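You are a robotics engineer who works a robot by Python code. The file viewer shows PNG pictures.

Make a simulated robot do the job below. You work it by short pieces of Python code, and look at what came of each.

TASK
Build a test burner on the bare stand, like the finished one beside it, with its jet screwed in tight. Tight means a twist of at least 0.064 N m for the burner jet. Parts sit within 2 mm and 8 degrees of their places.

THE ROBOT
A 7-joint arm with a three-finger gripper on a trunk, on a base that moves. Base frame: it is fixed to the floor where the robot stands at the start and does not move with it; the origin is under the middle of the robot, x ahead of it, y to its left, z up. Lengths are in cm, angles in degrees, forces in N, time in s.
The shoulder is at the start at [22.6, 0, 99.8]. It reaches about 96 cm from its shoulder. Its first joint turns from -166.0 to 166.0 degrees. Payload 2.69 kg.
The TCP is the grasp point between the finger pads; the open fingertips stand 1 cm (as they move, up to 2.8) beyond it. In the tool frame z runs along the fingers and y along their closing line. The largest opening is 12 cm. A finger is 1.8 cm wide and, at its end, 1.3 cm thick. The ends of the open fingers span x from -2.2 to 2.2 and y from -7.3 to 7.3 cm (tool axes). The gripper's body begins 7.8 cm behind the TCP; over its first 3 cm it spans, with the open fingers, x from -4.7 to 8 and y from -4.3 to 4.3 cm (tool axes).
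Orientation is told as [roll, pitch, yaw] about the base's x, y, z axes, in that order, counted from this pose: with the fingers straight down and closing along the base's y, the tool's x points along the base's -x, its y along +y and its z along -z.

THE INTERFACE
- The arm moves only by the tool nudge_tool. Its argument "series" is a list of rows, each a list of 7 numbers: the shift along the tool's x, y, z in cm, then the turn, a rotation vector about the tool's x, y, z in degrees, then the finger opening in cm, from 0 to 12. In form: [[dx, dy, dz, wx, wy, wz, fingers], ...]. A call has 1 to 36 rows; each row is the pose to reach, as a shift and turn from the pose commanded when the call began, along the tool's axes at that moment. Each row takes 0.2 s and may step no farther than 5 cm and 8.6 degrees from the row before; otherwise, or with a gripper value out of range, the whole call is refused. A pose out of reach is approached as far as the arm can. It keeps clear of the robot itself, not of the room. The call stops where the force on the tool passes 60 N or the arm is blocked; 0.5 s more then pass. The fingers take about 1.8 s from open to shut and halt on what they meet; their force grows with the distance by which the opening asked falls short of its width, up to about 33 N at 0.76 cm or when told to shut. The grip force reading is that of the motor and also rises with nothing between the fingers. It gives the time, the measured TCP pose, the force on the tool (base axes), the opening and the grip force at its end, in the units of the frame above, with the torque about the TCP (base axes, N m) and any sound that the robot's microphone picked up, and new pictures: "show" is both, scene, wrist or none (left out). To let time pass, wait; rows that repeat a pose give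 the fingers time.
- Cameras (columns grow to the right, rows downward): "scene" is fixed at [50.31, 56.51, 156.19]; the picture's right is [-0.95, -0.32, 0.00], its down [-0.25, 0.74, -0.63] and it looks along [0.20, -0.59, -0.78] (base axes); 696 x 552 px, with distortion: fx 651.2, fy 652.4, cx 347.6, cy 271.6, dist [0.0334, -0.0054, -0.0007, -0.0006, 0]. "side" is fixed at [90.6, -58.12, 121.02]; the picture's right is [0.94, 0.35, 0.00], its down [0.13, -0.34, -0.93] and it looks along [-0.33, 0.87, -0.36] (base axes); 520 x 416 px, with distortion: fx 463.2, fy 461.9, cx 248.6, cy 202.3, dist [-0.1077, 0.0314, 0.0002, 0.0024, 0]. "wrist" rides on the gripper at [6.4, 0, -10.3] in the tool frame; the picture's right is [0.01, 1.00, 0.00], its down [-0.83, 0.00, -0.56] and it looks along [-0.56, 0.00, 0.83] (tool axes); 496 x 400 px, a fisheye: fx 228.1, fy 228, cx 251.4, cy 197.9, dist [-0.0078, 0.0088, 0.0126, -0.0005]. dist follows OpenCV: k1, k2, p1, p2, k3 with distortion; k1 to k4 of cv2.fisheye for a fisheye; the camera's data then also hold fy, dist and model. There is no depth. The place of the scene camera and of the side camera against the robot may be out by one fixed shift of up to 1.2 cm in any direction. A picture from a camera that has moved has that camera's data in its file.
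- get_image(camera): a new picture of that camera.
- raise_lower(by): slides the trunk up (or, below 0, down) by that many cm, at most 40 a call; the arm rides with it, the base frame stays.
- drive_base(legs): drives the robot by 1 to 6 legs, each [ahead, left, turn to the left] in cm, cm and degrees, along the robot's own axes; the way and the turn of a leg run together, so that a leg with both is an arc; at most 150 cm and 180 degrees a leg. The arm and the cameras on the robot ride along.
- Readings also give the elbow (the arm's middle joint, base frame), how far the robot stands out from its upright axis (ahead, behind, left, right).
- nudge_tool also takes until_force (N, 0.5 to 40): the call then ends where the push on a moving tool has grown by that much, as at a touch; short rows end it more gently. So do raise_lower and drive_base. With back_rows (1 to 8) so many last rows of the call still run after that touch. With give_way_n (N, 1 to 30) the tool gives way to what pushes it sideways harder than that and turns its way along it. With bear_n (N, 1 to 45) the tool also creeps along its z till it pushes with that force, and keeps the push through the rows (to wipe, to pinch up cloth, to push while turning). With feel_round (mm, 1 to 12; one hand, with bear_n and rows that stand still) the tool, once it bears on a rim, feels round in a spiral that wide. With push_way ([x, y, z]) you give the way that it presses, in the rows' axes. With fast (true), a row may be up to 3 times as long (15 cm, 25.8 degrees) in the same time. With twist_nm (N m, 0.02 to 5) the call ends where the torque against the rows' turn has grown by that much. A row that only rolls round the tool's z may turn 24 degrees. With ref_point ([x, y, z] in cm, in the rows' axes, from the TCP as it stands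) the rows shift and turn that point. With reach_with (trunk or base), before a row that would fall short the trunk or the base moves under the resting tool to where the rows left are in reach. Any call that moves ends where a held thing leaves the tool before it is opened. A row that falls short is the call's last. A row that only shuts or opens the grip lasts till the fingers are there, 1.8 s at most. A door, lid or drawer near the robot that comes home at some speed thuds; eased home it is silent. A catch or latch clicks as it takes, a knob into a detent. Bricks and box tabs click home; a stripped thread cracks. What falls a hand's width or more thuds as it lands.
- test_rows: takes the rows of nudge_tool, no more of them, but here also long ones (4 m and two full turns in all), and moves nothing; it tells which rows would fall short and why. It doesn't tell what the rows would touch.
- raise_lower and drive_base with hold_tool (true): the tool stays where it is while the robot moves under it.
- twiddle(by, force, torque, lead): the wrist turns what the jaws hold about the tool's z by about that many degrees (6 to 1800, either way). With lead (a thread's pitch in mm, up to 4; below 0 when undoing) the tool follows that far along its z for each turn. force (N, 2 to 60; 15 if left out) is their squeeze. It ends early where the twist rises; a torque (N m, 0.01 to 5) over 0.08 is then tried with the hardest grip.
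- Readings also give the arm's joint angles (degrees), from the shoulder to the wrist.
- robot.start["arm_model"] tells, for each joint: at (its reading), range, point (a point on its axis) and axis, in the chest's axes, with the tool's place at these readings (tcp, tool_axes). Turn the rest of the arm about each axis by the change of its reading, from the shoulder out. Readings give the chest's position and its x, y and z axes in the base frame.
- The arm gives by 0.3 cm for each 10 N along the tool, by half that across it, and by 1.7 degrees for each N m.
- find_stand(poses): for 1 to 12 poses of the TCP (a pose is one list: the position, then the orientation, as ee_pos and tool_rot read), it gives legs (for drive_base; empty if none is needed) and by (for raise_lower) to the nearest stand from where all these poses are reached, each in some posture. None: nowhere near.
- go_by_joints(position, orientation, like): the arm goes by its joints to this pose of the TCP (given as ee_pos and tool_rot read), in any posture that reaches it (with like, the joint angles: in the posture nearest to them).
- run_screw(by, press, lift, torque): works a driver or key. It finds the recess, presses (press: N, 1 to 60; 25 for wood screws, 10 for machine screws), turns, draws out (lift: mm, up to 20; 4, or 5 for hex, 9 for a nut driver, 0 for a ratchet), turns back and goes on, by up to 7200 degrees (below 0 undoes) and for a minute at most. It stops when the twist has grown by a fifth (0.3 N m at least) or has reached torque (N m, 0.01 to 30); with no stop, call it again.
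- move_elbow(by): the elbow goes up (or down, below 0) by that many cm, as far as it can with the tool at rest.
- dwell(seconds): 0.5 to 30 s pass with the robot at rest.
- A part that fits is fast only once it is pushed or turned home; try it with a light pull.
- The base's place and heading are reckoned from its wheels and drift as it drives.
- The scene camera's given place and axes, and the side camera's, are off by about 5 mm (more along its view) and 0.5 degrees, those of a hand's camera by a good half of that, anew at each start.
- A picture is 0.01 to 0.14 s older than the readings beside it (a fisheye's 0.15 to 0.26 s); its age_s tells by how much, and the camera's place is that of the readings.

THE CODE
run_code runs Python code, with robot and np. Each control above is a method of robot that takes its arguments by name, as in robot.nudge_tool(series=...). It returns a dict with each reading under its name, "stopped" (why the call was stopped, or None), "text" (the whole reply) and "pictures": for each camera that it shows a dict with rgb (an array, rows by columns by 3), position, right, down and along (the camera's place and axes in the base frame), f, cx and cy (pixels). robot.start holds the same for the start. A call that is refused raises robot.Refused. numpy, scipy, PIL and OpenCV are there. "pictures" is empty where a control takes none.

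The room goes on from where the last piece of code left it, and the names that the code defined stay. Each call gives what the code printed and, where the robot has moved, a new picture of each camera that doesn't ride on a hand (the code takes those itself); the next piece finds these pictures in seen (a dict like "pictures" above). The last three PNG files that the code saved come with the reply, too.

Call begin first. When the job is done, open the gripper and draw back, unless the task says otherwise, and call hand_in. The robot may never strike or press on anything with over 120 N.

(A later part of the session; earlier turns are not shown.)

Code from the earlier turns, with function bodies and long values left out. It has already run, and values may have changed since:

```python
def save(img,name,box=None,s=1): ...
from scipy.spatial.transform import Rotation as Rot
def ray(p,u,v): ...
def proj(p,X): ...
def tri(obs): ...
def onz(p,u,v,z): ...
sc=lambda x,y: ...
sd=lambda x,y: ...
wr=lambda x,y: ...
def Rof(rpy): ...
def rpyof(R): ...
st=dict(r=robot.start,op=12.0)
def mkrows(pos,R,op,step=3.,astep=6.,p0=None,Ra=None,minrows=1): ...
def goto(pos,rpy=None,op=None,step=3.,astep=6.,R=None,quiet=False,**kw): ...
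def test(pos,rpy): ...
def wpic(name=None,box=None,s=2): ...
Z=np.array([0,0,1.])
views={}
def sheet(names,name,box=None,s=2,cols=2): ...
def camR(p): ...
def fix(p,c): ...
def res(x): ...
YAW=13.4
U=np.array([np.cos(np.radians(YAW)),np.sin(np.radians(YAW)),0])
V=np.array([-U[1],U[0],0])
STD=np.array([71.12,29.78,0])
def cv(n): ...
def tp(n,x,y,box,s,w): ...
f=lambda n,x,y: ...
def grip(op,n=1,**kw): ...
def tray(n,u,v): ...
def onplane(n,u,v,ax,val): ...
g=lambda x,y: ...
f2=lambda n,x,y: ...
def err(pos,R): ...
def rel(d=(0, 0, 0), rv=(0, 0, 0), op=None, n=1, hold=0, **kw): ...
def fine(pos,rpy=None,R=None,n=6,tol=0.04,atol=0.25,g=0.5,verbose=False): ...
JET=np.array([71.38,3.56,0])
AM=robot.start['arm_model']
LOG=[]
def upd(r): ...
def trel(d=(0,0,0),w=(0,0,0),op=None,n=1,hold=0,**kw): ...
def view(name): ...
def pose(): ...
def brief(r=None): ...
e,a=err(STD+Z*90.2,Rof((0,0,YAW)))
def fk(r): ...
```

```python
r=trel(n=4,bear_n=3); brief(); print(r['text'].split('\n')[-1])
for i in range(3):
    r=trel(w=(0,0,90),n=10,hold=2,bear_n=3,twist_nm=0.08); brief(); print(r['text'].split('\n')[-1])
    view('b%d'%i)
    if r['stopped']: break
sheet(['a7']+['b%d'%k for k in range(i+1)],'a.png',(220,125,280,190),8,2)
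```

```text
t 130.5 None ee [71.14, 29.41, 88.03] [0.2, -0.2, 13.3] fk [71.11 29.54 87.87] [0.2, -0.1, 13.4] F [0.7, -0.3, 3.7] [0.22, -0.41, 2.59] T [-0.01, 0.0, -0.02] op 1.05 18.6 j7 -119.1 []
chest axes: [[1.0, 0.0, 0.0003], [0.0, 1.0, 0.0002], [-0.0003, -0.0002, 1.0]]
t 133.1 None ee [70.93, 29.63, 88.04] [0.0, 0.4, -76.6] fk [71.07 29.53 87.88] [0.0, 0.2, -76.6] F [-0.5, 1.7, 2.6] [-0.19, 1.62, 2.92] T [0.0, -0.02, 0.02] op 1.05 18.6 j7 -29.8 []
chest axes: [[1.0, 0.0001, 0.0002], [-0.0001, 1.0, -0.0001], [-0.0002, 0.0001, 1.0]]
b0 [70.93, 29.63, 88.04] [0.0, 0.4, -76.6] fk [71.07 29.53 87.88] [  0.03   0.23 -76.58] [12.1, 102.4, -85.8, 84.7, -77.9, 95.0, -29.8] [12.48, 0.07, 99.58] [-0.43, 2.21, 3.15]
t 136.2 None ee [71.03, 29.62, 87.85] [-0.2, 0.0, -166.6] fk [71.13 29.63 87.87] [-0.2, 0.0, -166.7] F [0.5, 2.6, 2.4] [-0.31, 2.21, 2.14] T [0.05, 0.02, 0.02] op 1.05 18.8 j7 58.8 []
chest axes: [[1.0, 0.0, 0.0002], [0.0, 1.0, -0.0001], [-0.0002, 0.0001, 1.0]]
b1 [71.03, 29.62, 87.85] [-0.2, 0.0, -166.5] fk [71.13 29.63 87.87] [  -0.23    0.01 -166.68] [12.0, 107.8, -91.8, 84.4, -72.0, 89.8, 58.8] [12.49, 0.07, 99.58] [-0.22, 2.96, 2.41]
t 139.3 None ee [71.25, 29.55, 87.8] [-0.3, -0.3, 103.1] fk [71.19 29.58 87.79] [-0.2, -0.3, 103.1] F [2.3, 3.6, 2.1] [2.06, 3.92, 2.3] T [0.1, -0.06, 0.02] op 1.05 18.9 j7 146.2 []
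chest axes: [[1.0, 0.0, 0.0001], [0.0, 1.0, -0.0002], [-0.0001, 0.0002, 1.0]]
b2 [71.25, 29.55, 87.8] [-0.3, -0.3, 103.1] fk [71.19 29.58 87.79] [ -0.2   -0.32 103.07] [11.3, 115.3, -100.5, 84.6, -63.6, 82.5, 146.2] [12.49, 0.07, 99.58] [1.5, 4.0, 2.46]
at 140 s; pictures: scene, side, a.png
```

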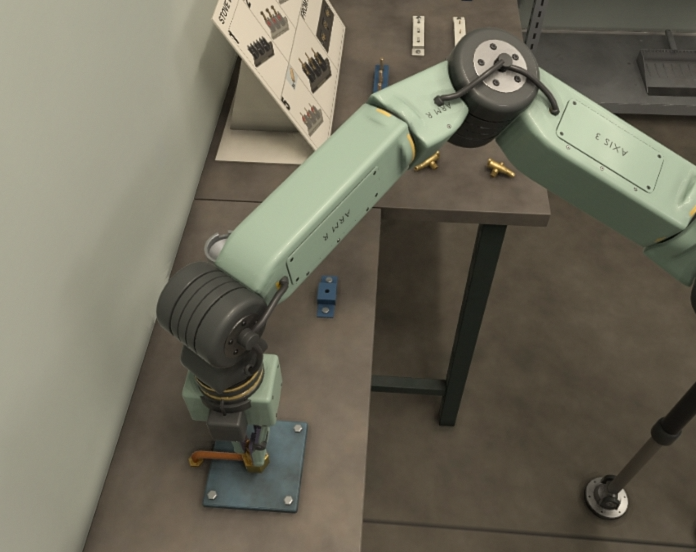

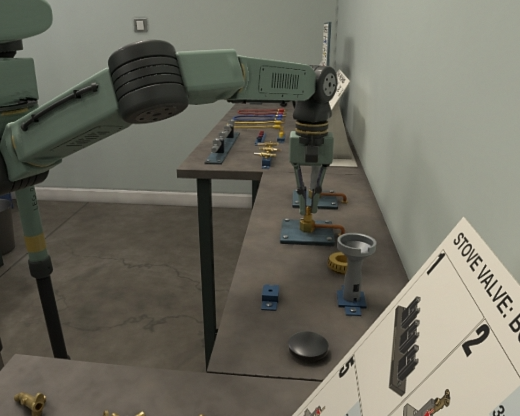

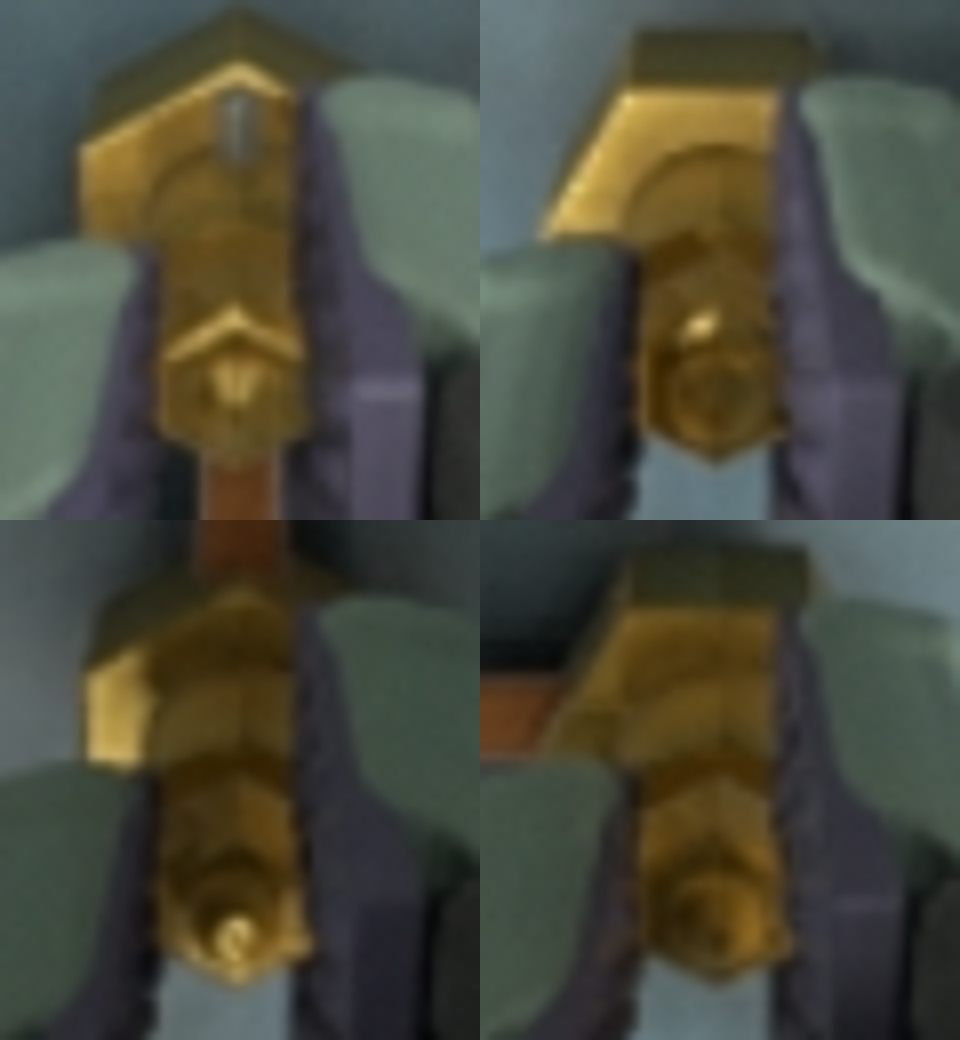

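```python
r=rel((0.015,0.05,0.05),hold=5); brief()
for i in range(3):
    r=rel((0,0,0.06),hold=5); brief()
    if r['mean force'][2]<-2: break
```

```text
t 141.1 None ee [71.25, 29.55, 87.8] [-0.3, -0.2, 103.1] fk [71.16 29.62 87.78] [-0.2, -0.2, 103.3] F [1.2, 4.0, 2.4] [1.54, 3.64, 2.58] T [0.1, -0.07, -0.06] op 1.05 18.7 j7 146.6 []
t 142.4 None ee [71.25, 29.56, 87.8] [-0.1, -0.1, 103.1] fk [71.19 29.57 87.94] [-0.2, -0.1, 103.1] F [2.6, 2.9, 1.0] [2.38, 2.46, 0.46] T [0.04, -0.06, 0.02] op 1.05 18.7 j7 147.0 []
t 143.7 None ee [71.25, 29.56, 87.8] [-0.1, -0.1, 103.1] fk [71.19 29.57 87.94] [-0.2, -0.1, 103.1] F [2.6, 2.5, 0.2] [2.49, 2.56, 0.51] T [0.07, -0.1, 0.02] op 1.05 18.4 j7 147.0 []
t 145.0 None ee [71.25, 29.56, 87.8] [-0.1, -0.1, 103.1] fk [71.13 29.65 88.01] [-0.1, -0.2, 103.2] F [2.6, 2.3, -2.2] [2.57, 2.03, -1.19] T [0.09, -0.06, 0.0] op 1.05 19.0 j7 147.7 []
at 145 s; pictures: scene, side
```

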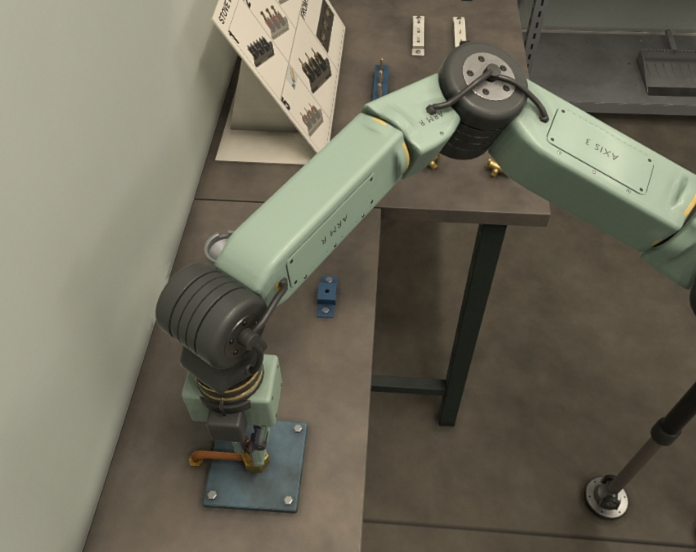

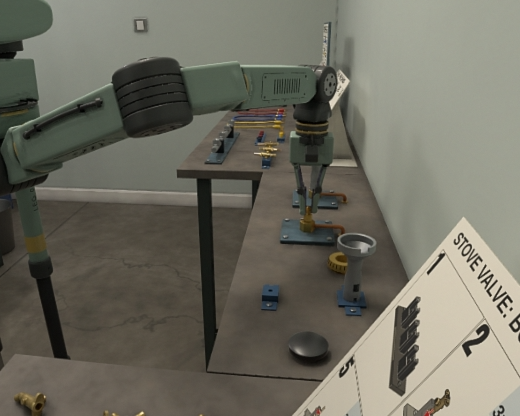

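```python
r=rel((0.02,0.02,0.1),hold=5); brief()
F=r['mean force'][2]
r=rel((0,0,-0.15),hold=5); brief()
if F<-2.5:
    grip(2.2,2)
    trel(w=(0,0,-240),n=16,hold=1); view('b3')
    sheet(['b2','b3'],'a.png',(220,125,280,190),8,2)
```

```text
t 146.3 None ee [71.26, 29.56, 87.8] [-0.1, 0.1, 103.3] fk [71.16 29.57 88.03] [-0.1, -0.0, 103.4] F [-0.9, 0.8, -6.3] [-0.47, 0.54, -4.61] T [0.08, -0.05, 0.02] op 1.05 18.5 j7 147.4 []
t 147.6 None ee [71.25, 29.56, 87.8] [-0.2, 0.0, 103.3] fk [71.11 29.61 88.01] [-0.1, -0.1, 103.4] F [1.9, 1.3, -2.5] [2.24, 0.86, -2.86] T [0.0, -0.05, 0.0] op 1.05 19.2 j7 147.5 []
t 148.4 None ee [71.07, 29.66, 87.75] [-0.2, 0.0, 103.3] fk [71.04 29.55 87.96] [-0.0, -0.0, 103.4] F [-0.2, -0.1, -0.2] [0.65, 0.43, -0.97] T [0.03, 0.03, -0.01] op 2.14 0.1 j7 147.6 []
b3 [71.05, 29.64, 87.76] [-0.1, 0.0, -16.5] fk [71.16 29.62 87.94] [ -0.01   0.02 -16.64] [11.4, 99.2, -82.3, 84.2, -81.5, 98.5, -89.3] [12.56, 0.0, 99.37] [-0.21, -0.1, -0.11]
at 153 s; pictures: scene, side, a.png
```

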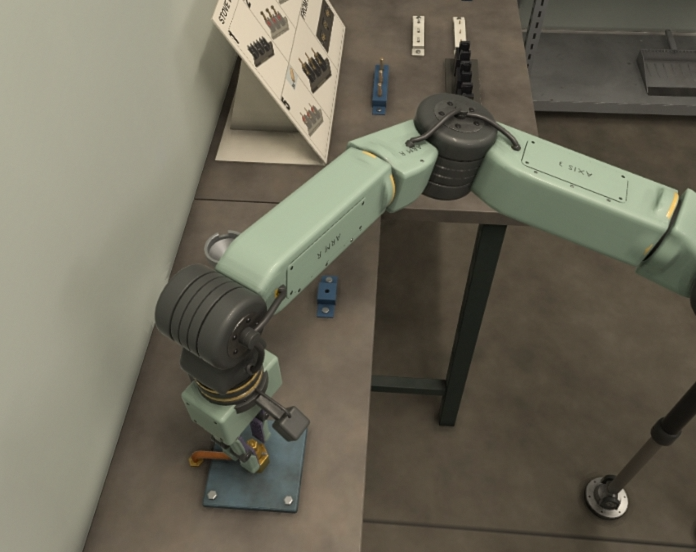

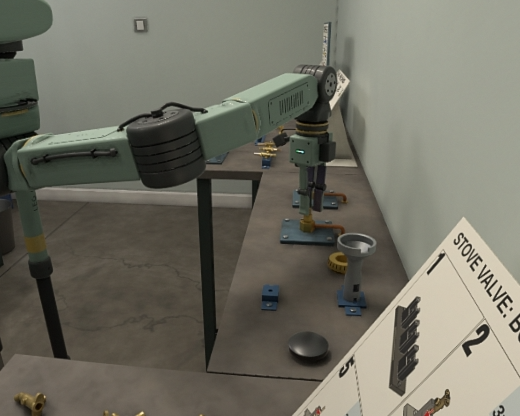

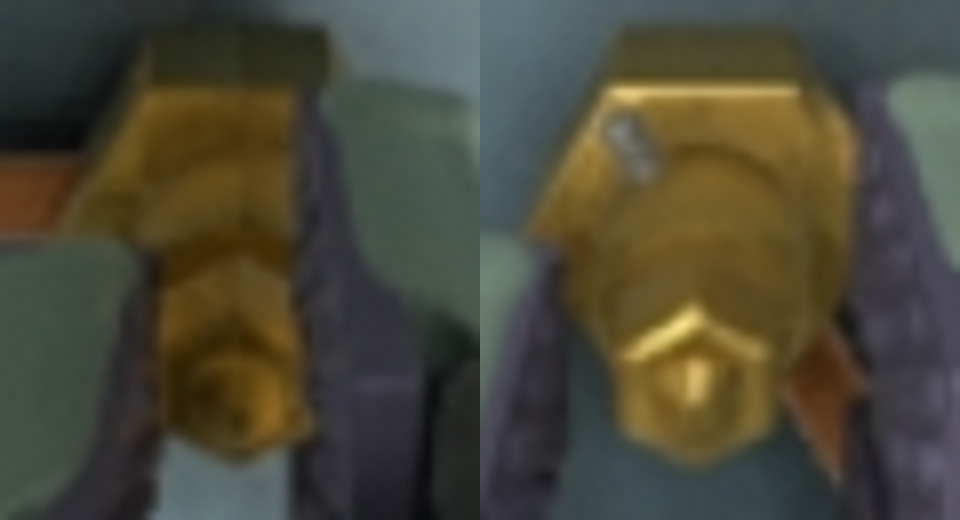

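```python
trel((0,-0.08,0),hold=2); view('b4')
r=upd(robot.twiddle(by=360,force=15,torque=0.08,lead=0.8)); print(r['text']); st['op']=r['opening']
view('b5')
sheet(['b4','b5'],'a.png',(220,125,280,190),8,2)
```

```text
b4 [71.17, 29.54, 87.85] [-0.1, 0.0, -16.5] fk [71.1  29.53 87.98] [  0.04  -0.01 -16.63] [11.6, 99.2, -82.2, 84.5, -81.5, 98.5, -89.2] [12.56, 0.0, 99.37] [-0.13, 0.11, 0.3]
t: 170.9
ee_pos: [71.12, 29.5, 87.73]
tool_rot: [0.1, -0.2, 163.3]
wrist_force: [-0.1, 0.1, 0.2]
mean force: [0.18, 0.11, 0.09]
ft_torque: [0.02, -0.05, 0.0]
opening: 1.73
grip_force: 0.0
joint angles: [11.6, 111.2, -95.6, 84.2, -68.2, 86.9, 87.5]
elbow: [56.27, -3.34, 112.03]
trunk travel left (down, up): [-57.0, 4.3]
robot x, y, heading: [0.02, 0.19, -0.2]
stands out: [79.8, 30.6, 34.4, 30.6]
chest position: [12.65, -0.03, 99.37]
chest axes: [[1.0, 0.0, 0.0], [0.0, 1.0, 0.0], [0.0, 0.0, 1.0]]
fingers rolled: 360.0
strokes: 3
b5 [71.12, 29.5, 87.73] [0.1, -0.2, 163.3] fk [71.12 29.65 87.74] [ -0.    -0.11 163.45] [11.6, 111.2, -95.6, 84.2, -68.2, 86.9, 87.5] [12.65, -0.03, 99.37] [-0.27, -0.05, 0.2]
at 171 s; pictures: scene, side, a.png
```

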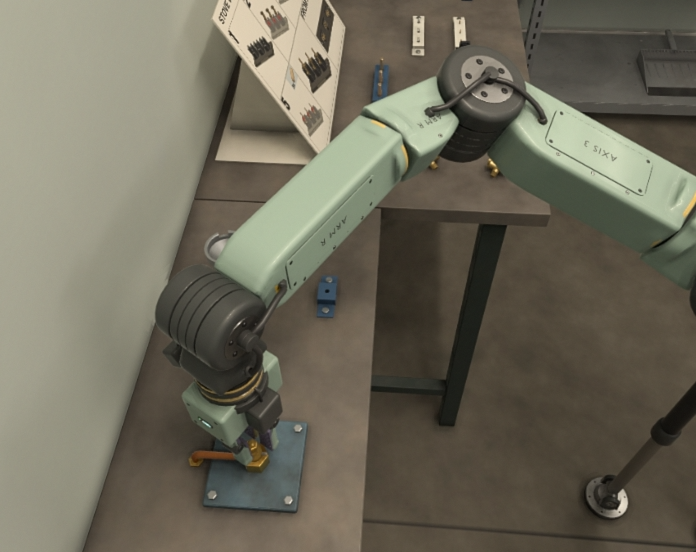

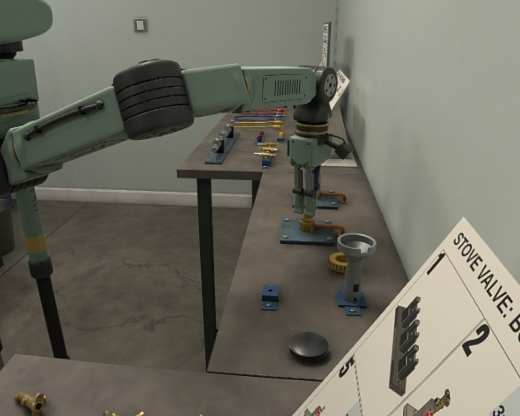

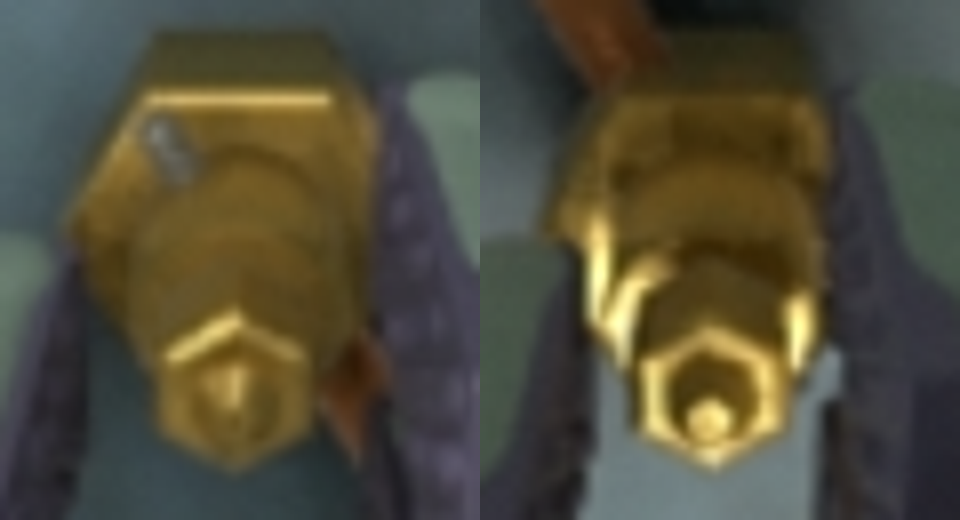

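```python
r=upd(robot.twiddle(by=720,force=15,torque=0.08,lead=0.8)); print(r['text']); st['op']=r['opening']
view('b6')
sheet(['b5','b6'],'a.png',(220,125,280,190),8,2)
```

```text
t: 213.9
ee_pos: [71.1, 29.63, 87.56]
tool_rot: [-0.5, -0.5, 163.2]
wrist_force: [0.1, -0.4, 0.7]
mean force: [0.23, -0.03, 0.15]
ft_torque: [0.0, -0.02, 0.0]
opening: 1.73
grip_force: 0.0
joint angles: [11.8, 112.0, -96.9, 84.4, -66.9, 85.3, 87.3]
elbow: [55.98, -3.35, 112.47]
trunk travel left (down, up): [-57.0, 4.4]
robot x, y, heading: [0.02, 0.19, -0.2]
stands out: [79.9, 30.6, 34.3, 30.6]
chest position: [12.65, -0.03, 99.37]
chest axes: [[1.0, 0.0, 0.0], [0.0, 1.0, 0.0], [0.0, 0.0, 1.0]]
fingers rolled: 720.0
strokes: 5
b6 [71.1, 29.63, 87.56] [-0.5, -0.5, 163.2] fk [71.17 29.61 87.41] [ -0.45  -0.45 163.07] [11.8, 112.0, -96.9, 84.4, -66.9, 85.3, 87.3] [12.65, -0.03, 99.37] [-0.29, 0.04, -0.07]
at 214 s; pictures: scene, side, a.png
```

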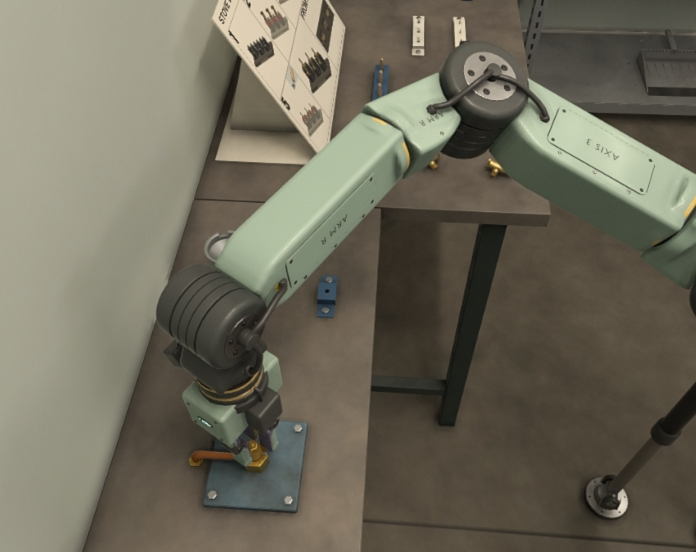

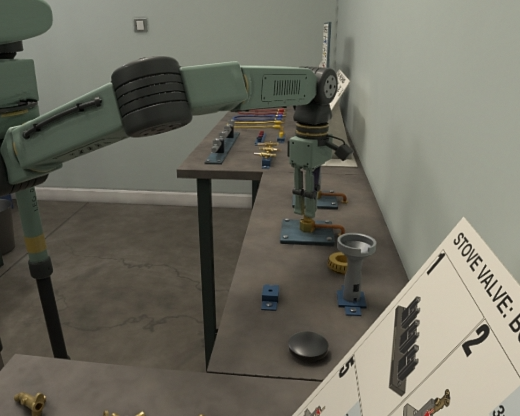

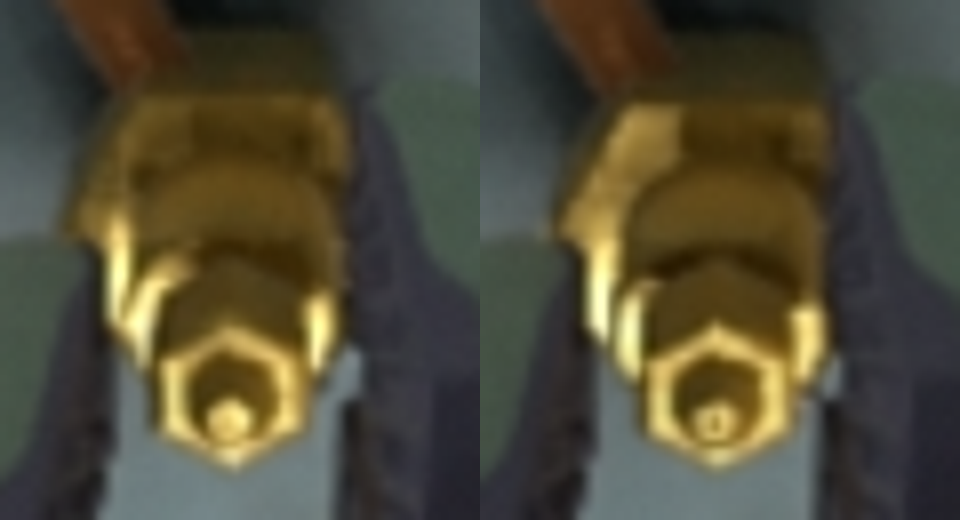

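```python
r=upd(robot.twiddle(by=720,force=15,torque=0.08,lead=0.8)); print(r['text']); st['op']=r['opening']
view('b7')
sheet(['b6','b7'],'a.png',(220,125,280,190),8,2)
```

```text
t: 232.4
ee_pos: [70.99, 29.68, 87.44]
tool_rot: [-0.6, 0.5, -101.6]
wrist_force: [0.1, -0.8, -0.2]
mean force: [-0.12, 0.15, 0.07]
ft_torque: [-0.01, 0.0, 0.04]
opening: 1.73
grip_force: 0.1
joint angles: [12.2, 105.1, -89.2, 84.5, -74.4, 91.8, -5.8]
elbow: [57.45, -3.77, 108.58]
trunk travel left (down, up): [-57.0, 4.4]
robot x, y, heading: [0.02, 0.19, -0.2]
stands out: [75.8, 30.6, 38.2, 30.6]
chest position: [12.65, -0.03, 99.37]
chest axes: [[1.0, 0.0, 0.0], [0.0, 1.0, 0.0], [0.0, 0.0, 1.0]]
fingers rolled: 63.0
strokes: 3
stopped: the twist at the wrist rose to the torque asked for
b7 [70.99, 29.68, 87.44] [-0.6, 0.5, -101.6] fk [71.06 29.63 87.36] [  -0.59    0.46 -101.48] [12.2, 105.1, -89.2, 84.5, -74.4, 91.8, -5.8] [12.65, -0.03, 99.37] [0.18, 0.03, -0.4]
at 233 s; pictures: scene, side, a.png
```

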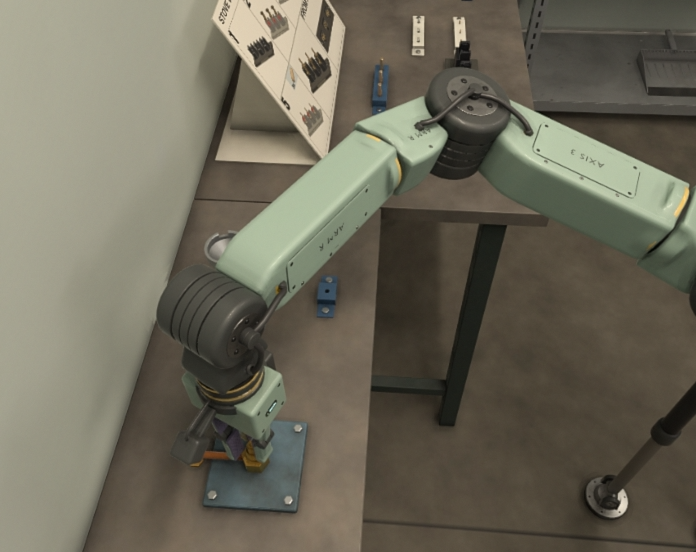

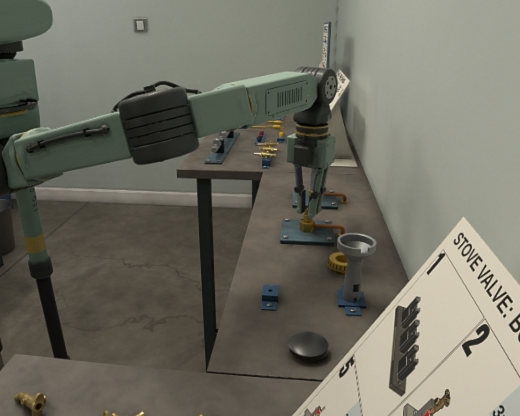

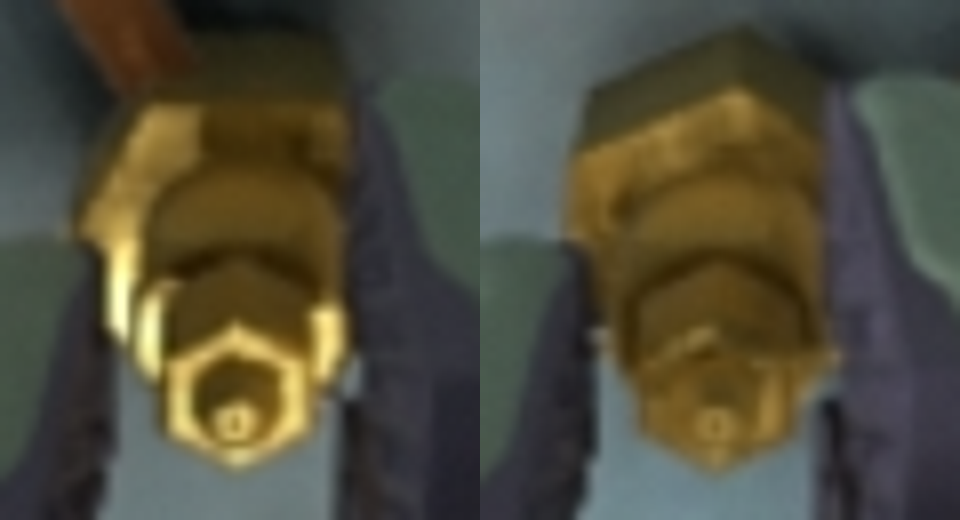

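```python
def ft(n=10):
    T=[];F=[]
    for i in range(n):
        r=upd(robot.dwell(seconds=0.5));T.append(r['ft_torque']);F.append(r['mean force'])
    return np.mean(F,0).round(2),np.mean(T,0).round(3),np.std(T,0)[2].round(3)
e,a=err(pose()[0],Rof((0,0,-101.5)));print(a)
rel((0,0,0.15),a*0.8,hold=2); brief()
base=ft(16);print('open',base)
grip(0.5,3); print('shut',ft(12))
for i in range(8):
    r=trel(w=(0,0,0.7),hold=2); m=ft(10); print(i,r['tool_rot'],r['joint angles'][6],r['opening'],m, [k for k in r if 'sound' in k])
    if m[1][2]-base[1][2]>0.085: break
view('b8')
sheet(['b7','b8'],'a.png',(220,125,280,190),8,2)
```

```text
[-0.57785804 -0.48670992  0.01550548]
t 233.6 None ee [70.99, 29.48, 87.53] [-0.4, 0.1, -101.5] fk [70.99 29.62 87.46] [-0.3, -0.1, -101.4] F [-0.4, 0.0, -0.4] [-0.13, 0.17, 0.03] T [0.0, 0.02, -0.02] op 1.73 0.0 j7 -5.7 []
open (array([-0.07, -0.08, -0.01]), array([-0.002, -0.006,  0.006]), np.float64(0.021))
t 243.3 None ee [71.01, 29.49, 87.52] [-0.4, 0.1, -101.5] fk [71.1  29.52 87.47] [-0.3, -0.1, -101.6] F [-0.7, -0.4, -0.2] [0.15, -0.15, 0.16] T [-0.04, -0.02, -0.01] op 1.04 18.8 j7 -5.7 []
shut (array([-0.91, -0.11,  0.04]), array([-0.008, -0.002, -0.008]), np.float64(0.024))
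0 [-0.1, 0.1, -102.2] -4.8 1.04 (array([-1.58, -0.28, -0.01]), array([-0.007,  0.057,  0.028]), np.float64(0.015)) []
1 [-0.2, 0.0, -102.9] -4.3 1.04 (array([-1.05, -0.2 , -0.02]), array([-0.003,  0.027,  0.032]), np.float64(0.02)) []
2 [-0.3, 0.1, -103.5] -3.7 1.04 (array([-1.1 , -0.27,  0.03]), array([-0.003,  0.021,  0.045]), np.float64(0.017)) []
3 [-0.5, -0.2, -104.1] -3.2 1.04 (array([-1.42, -0.53, -2.49]), array([-0.021,  0.044,  0.053]), np.float64(0.023)) []
4 [-0.2, 0.2, -105.0] -2.1 1.04 (array([-1.95, -0.63, -2.37]), array([-0.023,  0.078,  0.063]), np.float64(0.023)) []
5 [-0.3, -0.1, -105.4] -1.8 1.04 (array([-2.17,  1.87, -2.68]), array([0.029, 0.062, 0.086]), np.float64(0.019)) []
6 [-0.6, 0.0, -106.4] -1.0 1.04 (array([-1.49, -0.3 , -2.55]), array([-0.021,  0.05 ,  0.069]), np.float64(0.012)) []
7 [-0.3, 0.0, -107.0] -0.3 1.04 (array([-2.42,  1.7 , -2.73]), array([0.04 , 0.067, 0.073]), np.float64(0.014)) []
b8 [71.01, 29.5, 87.54] [-0.3, 0.1, -107.0] fk [71.03 29.58 87.51] [  -0.4     0.24 -107.08] [12.2, 105.7, -89.6, 84.6, -74.0, 91.6, -0.2] [12.69, 0.0, 99.36] [-2.22, 1.36, -2.64]
at 297 s; pictures: scene, side, a.png
```

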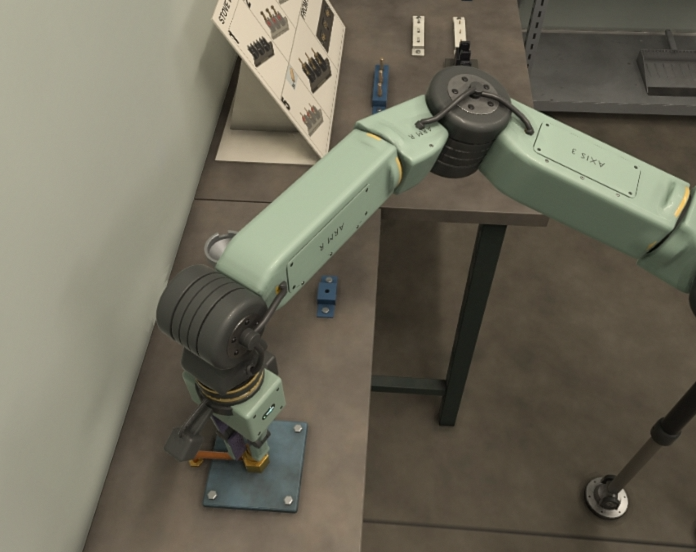

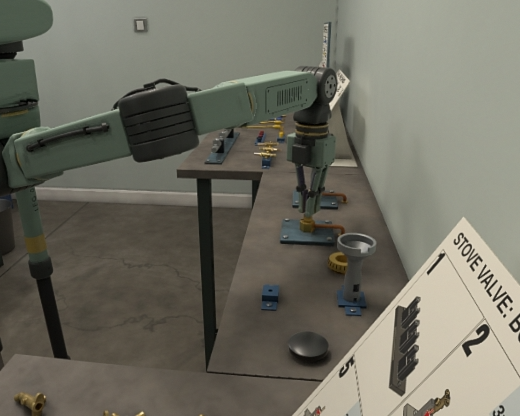

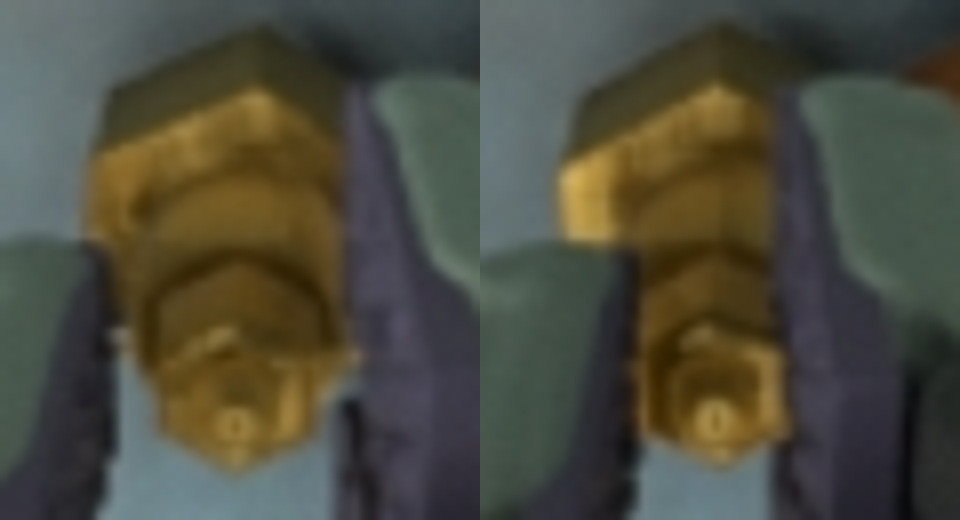

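```python
print(ft(20))
for i in range(8):
    r=trel(w=(0,0,0.9),hold=2); m=ft(14); print(i,r['tool_rot'],r['joint angles'][6],r['opening'],m, [k for k in r if 'sound' in k])
    if m[1][2]>0.095: break
print(ft(20))
view('b9')
sheet(['b8','b9'],'a.png',(220,125,280,190),8,2)
print(set(k for r in LOG for k in r))
```

```text
(array([-2.26,  1.64, -2.7 ]), array([0.02 , 0.078, 0.073]), np.float64(0.018))
0 [-0.5, 0.1, -107.8] 0.5 1.04 (array([-1.54, -0.41, -2.51]), array([-0.021,  0.066,  0.069]), np.float64(0.026)) []
1 [-0.6, 0.0, -108.7] 1.2 1.04 (array([-1.92,  1.8 , -2.62]), array([0.035, 0.075, 0.071]), np.float64(0.015)) []
2 [-0.4, 0.1, -109.8] 2.5 1.08 (array([-2.21,  1.93, -2.92]), array([0.029, 0.071, 0.087]), np.float64(0.017)) []
3 [-0.5, 0.2, -110.6] 3.2 1.08 (array([-2.03,  1.76, -2.9 ]), array([0.04 , 0.071, 0.094]), np.float64(0.018)) []
4 [-0.2, 0.2, -111.6] 4.3 1.08 (array([-2.18,  1.85, -1.07]), array([0.033, 0.076, 0.094]), np.float64(0.022)) []
5 [-0.4, 0.0, -112.5] 5.1 1.08 (array([-0.9 , -0.25,  0.01]), array([0.009, 0.057, 0.073]), np.float64(0.027)) []
6 [-0.6, 0.1, -113.2] 5.8 1.08 (array([-0.88, -0.31,  0.02]), array([-0.012,  0.054,  0.084]), np.float64(0.027)) []
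7 [-0.3, -0.4, -114.2] 6.6 1.08 (array([-0.9 ,  0.16, -0.01]), array([0.014, 0.069, 0.096]), np.float64(0.023)) []
(array([-0.96,  0.21,  0.02]), array([0.025, 0.056, 0.077]), np.float64(0.018))
b9 [70.98, 29.69, 87.53] [-0.3, -0.4, -114.2] fk [71.01 29.69 87.57] [  -0.32   -0.28 -114.14] [11.7, 106.3, -90.3, 84.1, -73.4, 91.6, 6.7] [12.67, -0.02, 99.37] [-1.01, 0.38, 0.13]
{'ee_pos', 'wrist_force', 'chest axes', 'opening', 'trunk travel left (down, up)', 'stands out', "joints allow a turn about the tool's z of", 'text', 'fingers rolled', 'stopped in row 7', 'stopped', 'ft_torque', 'robot x, y, heading', 'stopped in row 14', 'tool_rot', 'strokes', 'stopped in row 23', 'joint angles', 'elbow', 'mean force', 'chest position', 'grip_force', 't'}
at 380 s; pictures: scene, side, a.png
```

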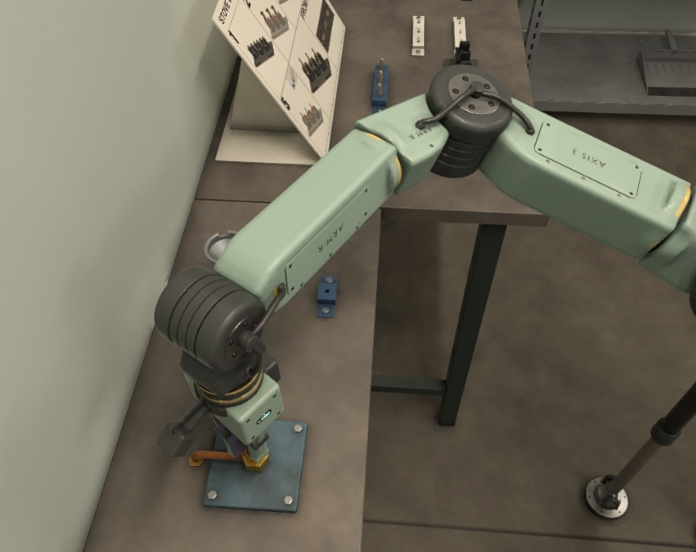

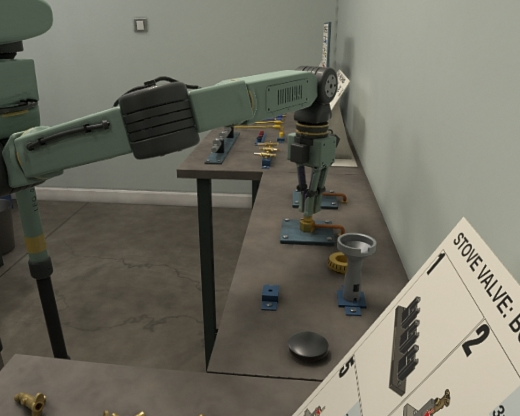

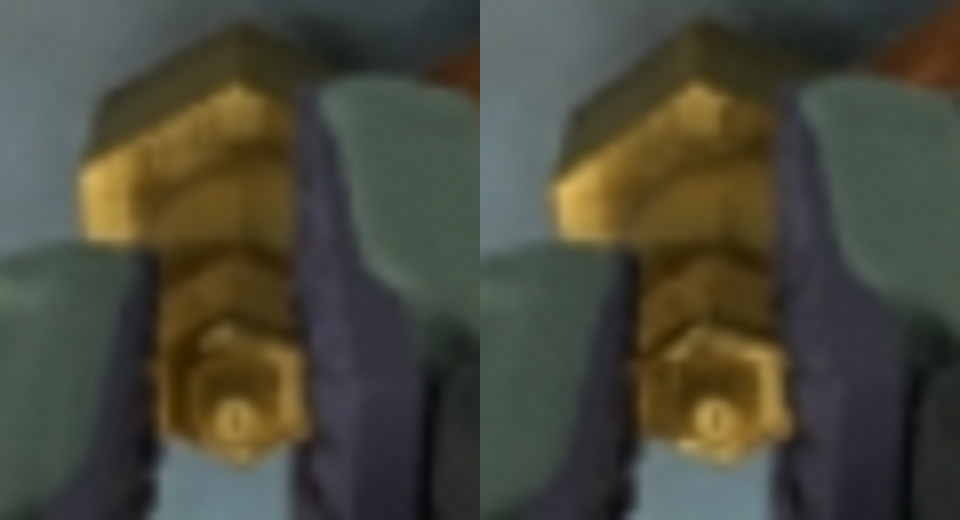

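```python
trel(w=(0,0,-5),n=2,hold=1); brief()
grip(3.0,2)
rel((0,0,4),n=4)
goto(STD+Z*92,(0,0,YAW),op=12,quiet=True,astep=8)
goto(STD+Z*88-3*U,(0,-30,YAW),quiet=True)
goto(STD+Z*86.5-1*U,(0,-55,YAW)); view('d0'); print(st['r']['elbow'])
save(views['d0']['rgb'],'a.png',None,2)
save(views['d0']['rgb'],'b.png',(205,115,295,235),8)
```

```text
t 380.7 None ee [70.96, 29.67, 87.54] [-0.2, -0.1, -109.8] fk [71.04 29.6  87.5 ] [-0.2, -0.2, -109.7] F [-0.8, 0.2, 0.8] None T [0.01, 0.1, -0.02] op 1.04 19.6 j7 2.4 []
t 382.4 None ee [70.97, 29.68, 87.51] [-0.2, -0.1, -109.8] fk [71.04 29.6  87.5 ] [-0.2, -0.2, -109.7] F [0.2, -0.5, 0.3] [-0.31, 0.01, -0.84] T [-0.01, 0.01, -0.03] op 2.98 0.1 j7 2.4 []
t 389.8 None ee [70.2, 29.57, 86.61] [-0.2, -54.8, 13.8] fk [70.14 29.49 86.36] [-0.0, -54.8, 13.6] F [0.3, 0.5, -0.1] None T [-0.01, -0.05, -0.01] op 11.95 0.0 j7 -80.1 []
d0 [70.17, 29.58, 86.62] [-0.2, -54.8, 13.7] fk [70.1  29.51 86.39] [ -0.38 -54.76  13.92] [22.3, 103.1, -95.2, 127.5, -137.9, 83.4, -80.2] [12.67, -0.1, 99.31] [0.06, 0.01, -0.36]
[56.3, -10.15, 107.31]
at 390 s; pictures: scene, side, a.png, b.png
```

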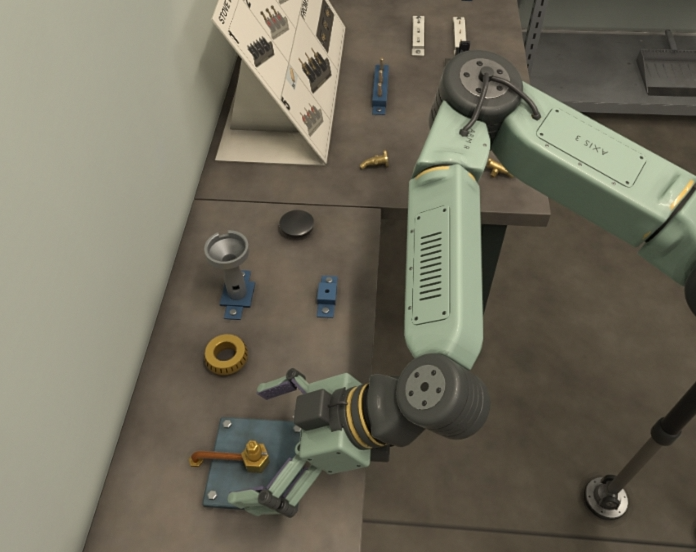

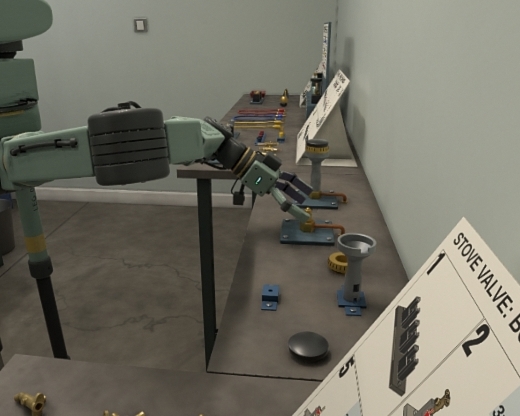

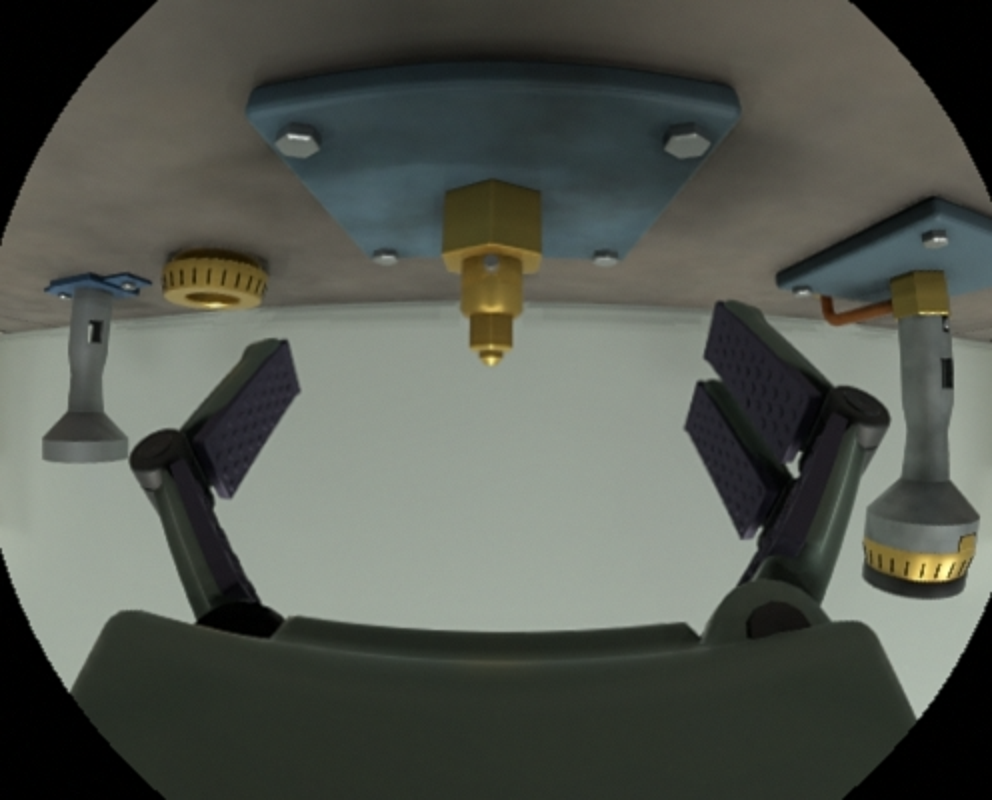

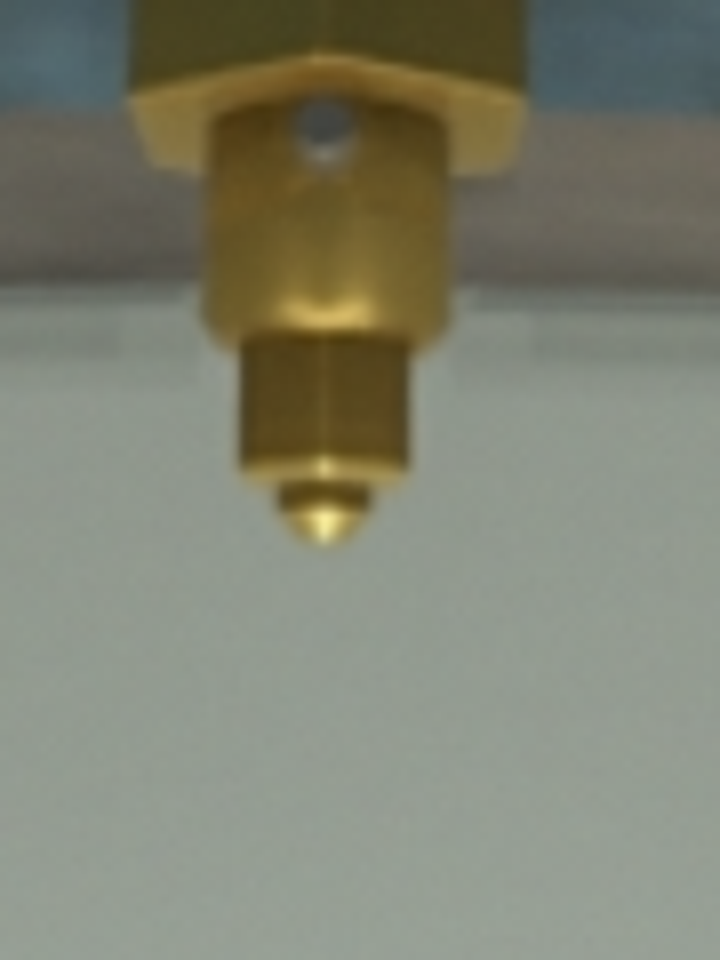

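```python
STD=np.array([71.08,29.6,0])
goto(STD+Z*89-3*U,(0,-30,YAW),quiet=True)
goto(STD+Z*92,(0,0,YAW),quiet=True)
grip(2.3,2)
def pavg():
    return pose()
e,a=err(STD+Z*90,Rof((0,0,YAW)));rel(e,a,n=3,hold=2); brief()
e,a=err(STD+Z*87.5,Rof((0,0,YAW)));rel(e*[.5,.5,1],a*.5,n=10,hold=2,until_force=4); brief()
view('e0')
sheet(['b4','e0'],'a.png',(220,125,280,190),8,2)
```

```text
t 395.0 None ee [71.08, 29.51, 92.05] [0.1, 0.0, 13.1] fk [71.09 29.48 91.99] [0.1, -0.0, 13.1] F [0.7, -0.2, 1.5] [-0.11, -0.02, 0.06] T [0.03, -0.02, 0.0] op 2.35 0.0 j7 -120.1 []
t 396.1 None ee [71.09, 29.57, 90.12] [0.1, 0.0, 13.6] fk [71.15 29.59 89.99] [0.0, 0.0, 13.6] F [0.0, -0.1, 0.0] [-0.16, 0.08, -0.32] T [0.01, 0.02, -0.01] op 2.35 0.1 j7 -120.2 []
t 398.7 None ee [71.28, 29.71, 87.55] [0.1, 0.0, 13.7] fk [71.18 29.65 87.41] [0.0, 0.1, 13.7] F [0.1, -0.5, -1.2] [0.14, 0.49, -0.02] T [0.0, 0.02, 0.0] op 2.35 0.1 j7 -119.8 []
e0 [71.27, 29.71, 87.57] [0.1, 0.0, 13.7] fk [71.2  29.64 87.48] [-0.01  0.02 13.68] [11.5, 100.1, -83.6, 84.2, -80.5, 97.3, -119.8] [12.5, 0.04, 99.3] [-0.22, 0.46, -0.18]
at 399 s; pictures: scene, side, a.png
```

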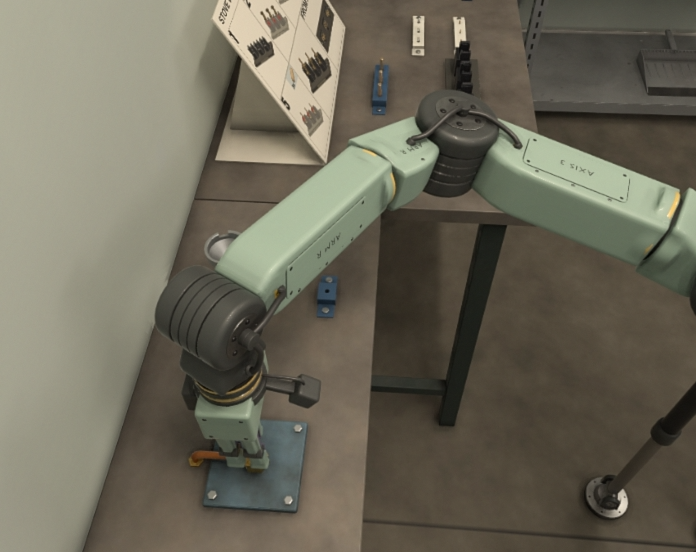

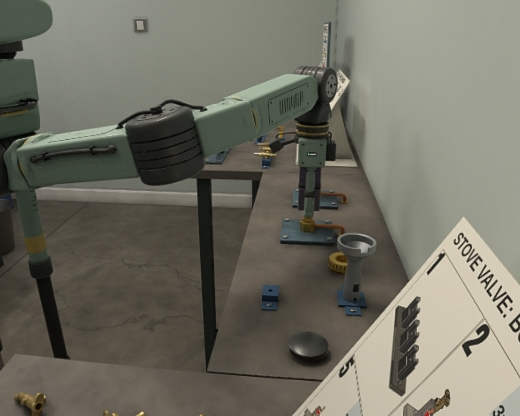

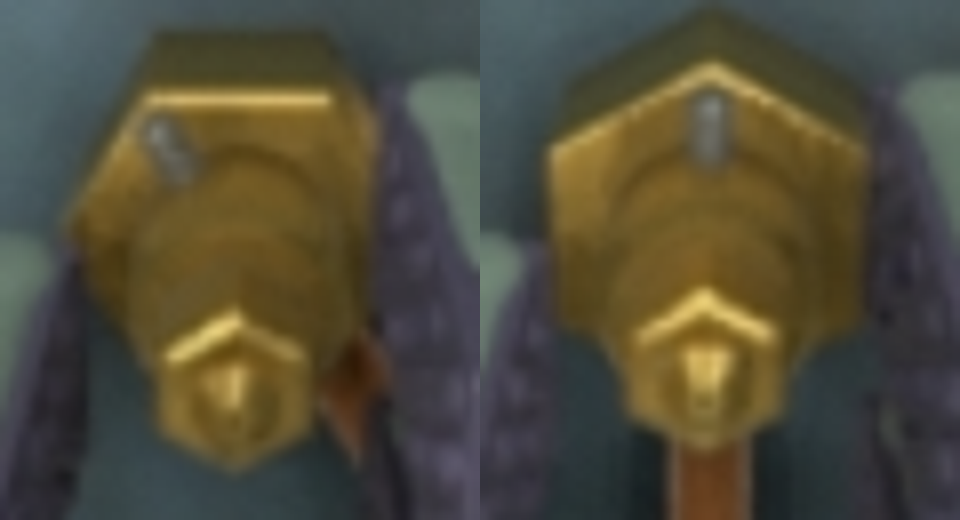

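```python
rel(-0.13*U-0.05*V,hold=2); view('e1')
base=ft(16);print('open',base)
grip(0.2,3); print('shut',ft(12))
for i in range(12):
    r=trel(w=(0,0,0.9),hold=2); m=ft(14); print(i,r['tool_rot'],r['joint angles'][6],r['opening'],r['grip_force'],m, r['text'].split('\n')[-1][:12])
    if m[1][2]>0.108: break
print(ft(20))
view('e2')
sheet(['e1','e2'],'a.png',(220,125,280,190),8,2)
```

```text
e1 [71.02, 29.52, 87.63] [0.1, 0.0, 13.7] fk [71.08 29.57 87.51] [ 0.   -0.03 13.69] [11.7, 100.1, -83.5, 84.6, -80.5, 97.3, -119.6] [12.5, 0.04, 99.3] [-0.12, 0.3, 0.22]
open (array([ 0.09,  0.06, -0.04]), array([0.003, 0.002, 0.001]), np.float64(0.02))
t 409.9 None ee [71.11, 29.61, 87.47] [0.0, -0.1, 13.2] fk [71.14 29.49 87.44] [-0.0, -0.0, 13.2] F [1.5, -0.6, -0.1] [0.39, -0.1, -0.01] T [-0.02, -0.01, 0.05] op 1.05 32.9 j7 -119.2 []
shut (array([ 0.92, -1.32,  0.1 ]), array([ 0.009, -0.019,  0.02 ]), np.float64(0.025))
0 [0.0, -0.1, 12.8] -118.7 1.01 32.7 (array([ 2.88,  0.28, -0.03]), array([-0.006, -0.071,  0.061]), np.float64(0.021)) chest axes: 
1 [-0.1, -0.4, 11.9] -117.7 1.01 32.8 (array([ 2.92,  0.45, -0.01]), array([-0.066, -0.044,  0.035]), np.float64(0.022)) chest axes: 
2 [-0.1, -0.5, 11.0] -116.7 1.03 32.8 (array([ 2.86,  0.55, -0.01]), array([-0.051, -0.041,  0.046]), np.float64(0.037)) chest axes: 
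3 [-0.3, -0.2, 10.1] -116.0 1.03 33.2 (array([ 0.61, -0.12,  0.06]), array([ 0.048, -0.036,  0.124]), np.float64(0.029)) chest axes: 
(array([0.51, 0.04, 0.1 ]), array([ 0.022, -0.02 ,  0.121]), np.float64(0.022))
e2 [71.09, 29.6, 87.47] [-0.1, 0.0, 10.0] fk [71.1  29.51 87.46] [-0.21 -0.06  9.95] [11.7, 100.3, -83.8, 84.6, -80.4, 97.2, -115.9] [12.5, 0.04, 99.3] [0.85, 0.03, 0.59]
at 458 s; pictures: scene, side, a.png
```

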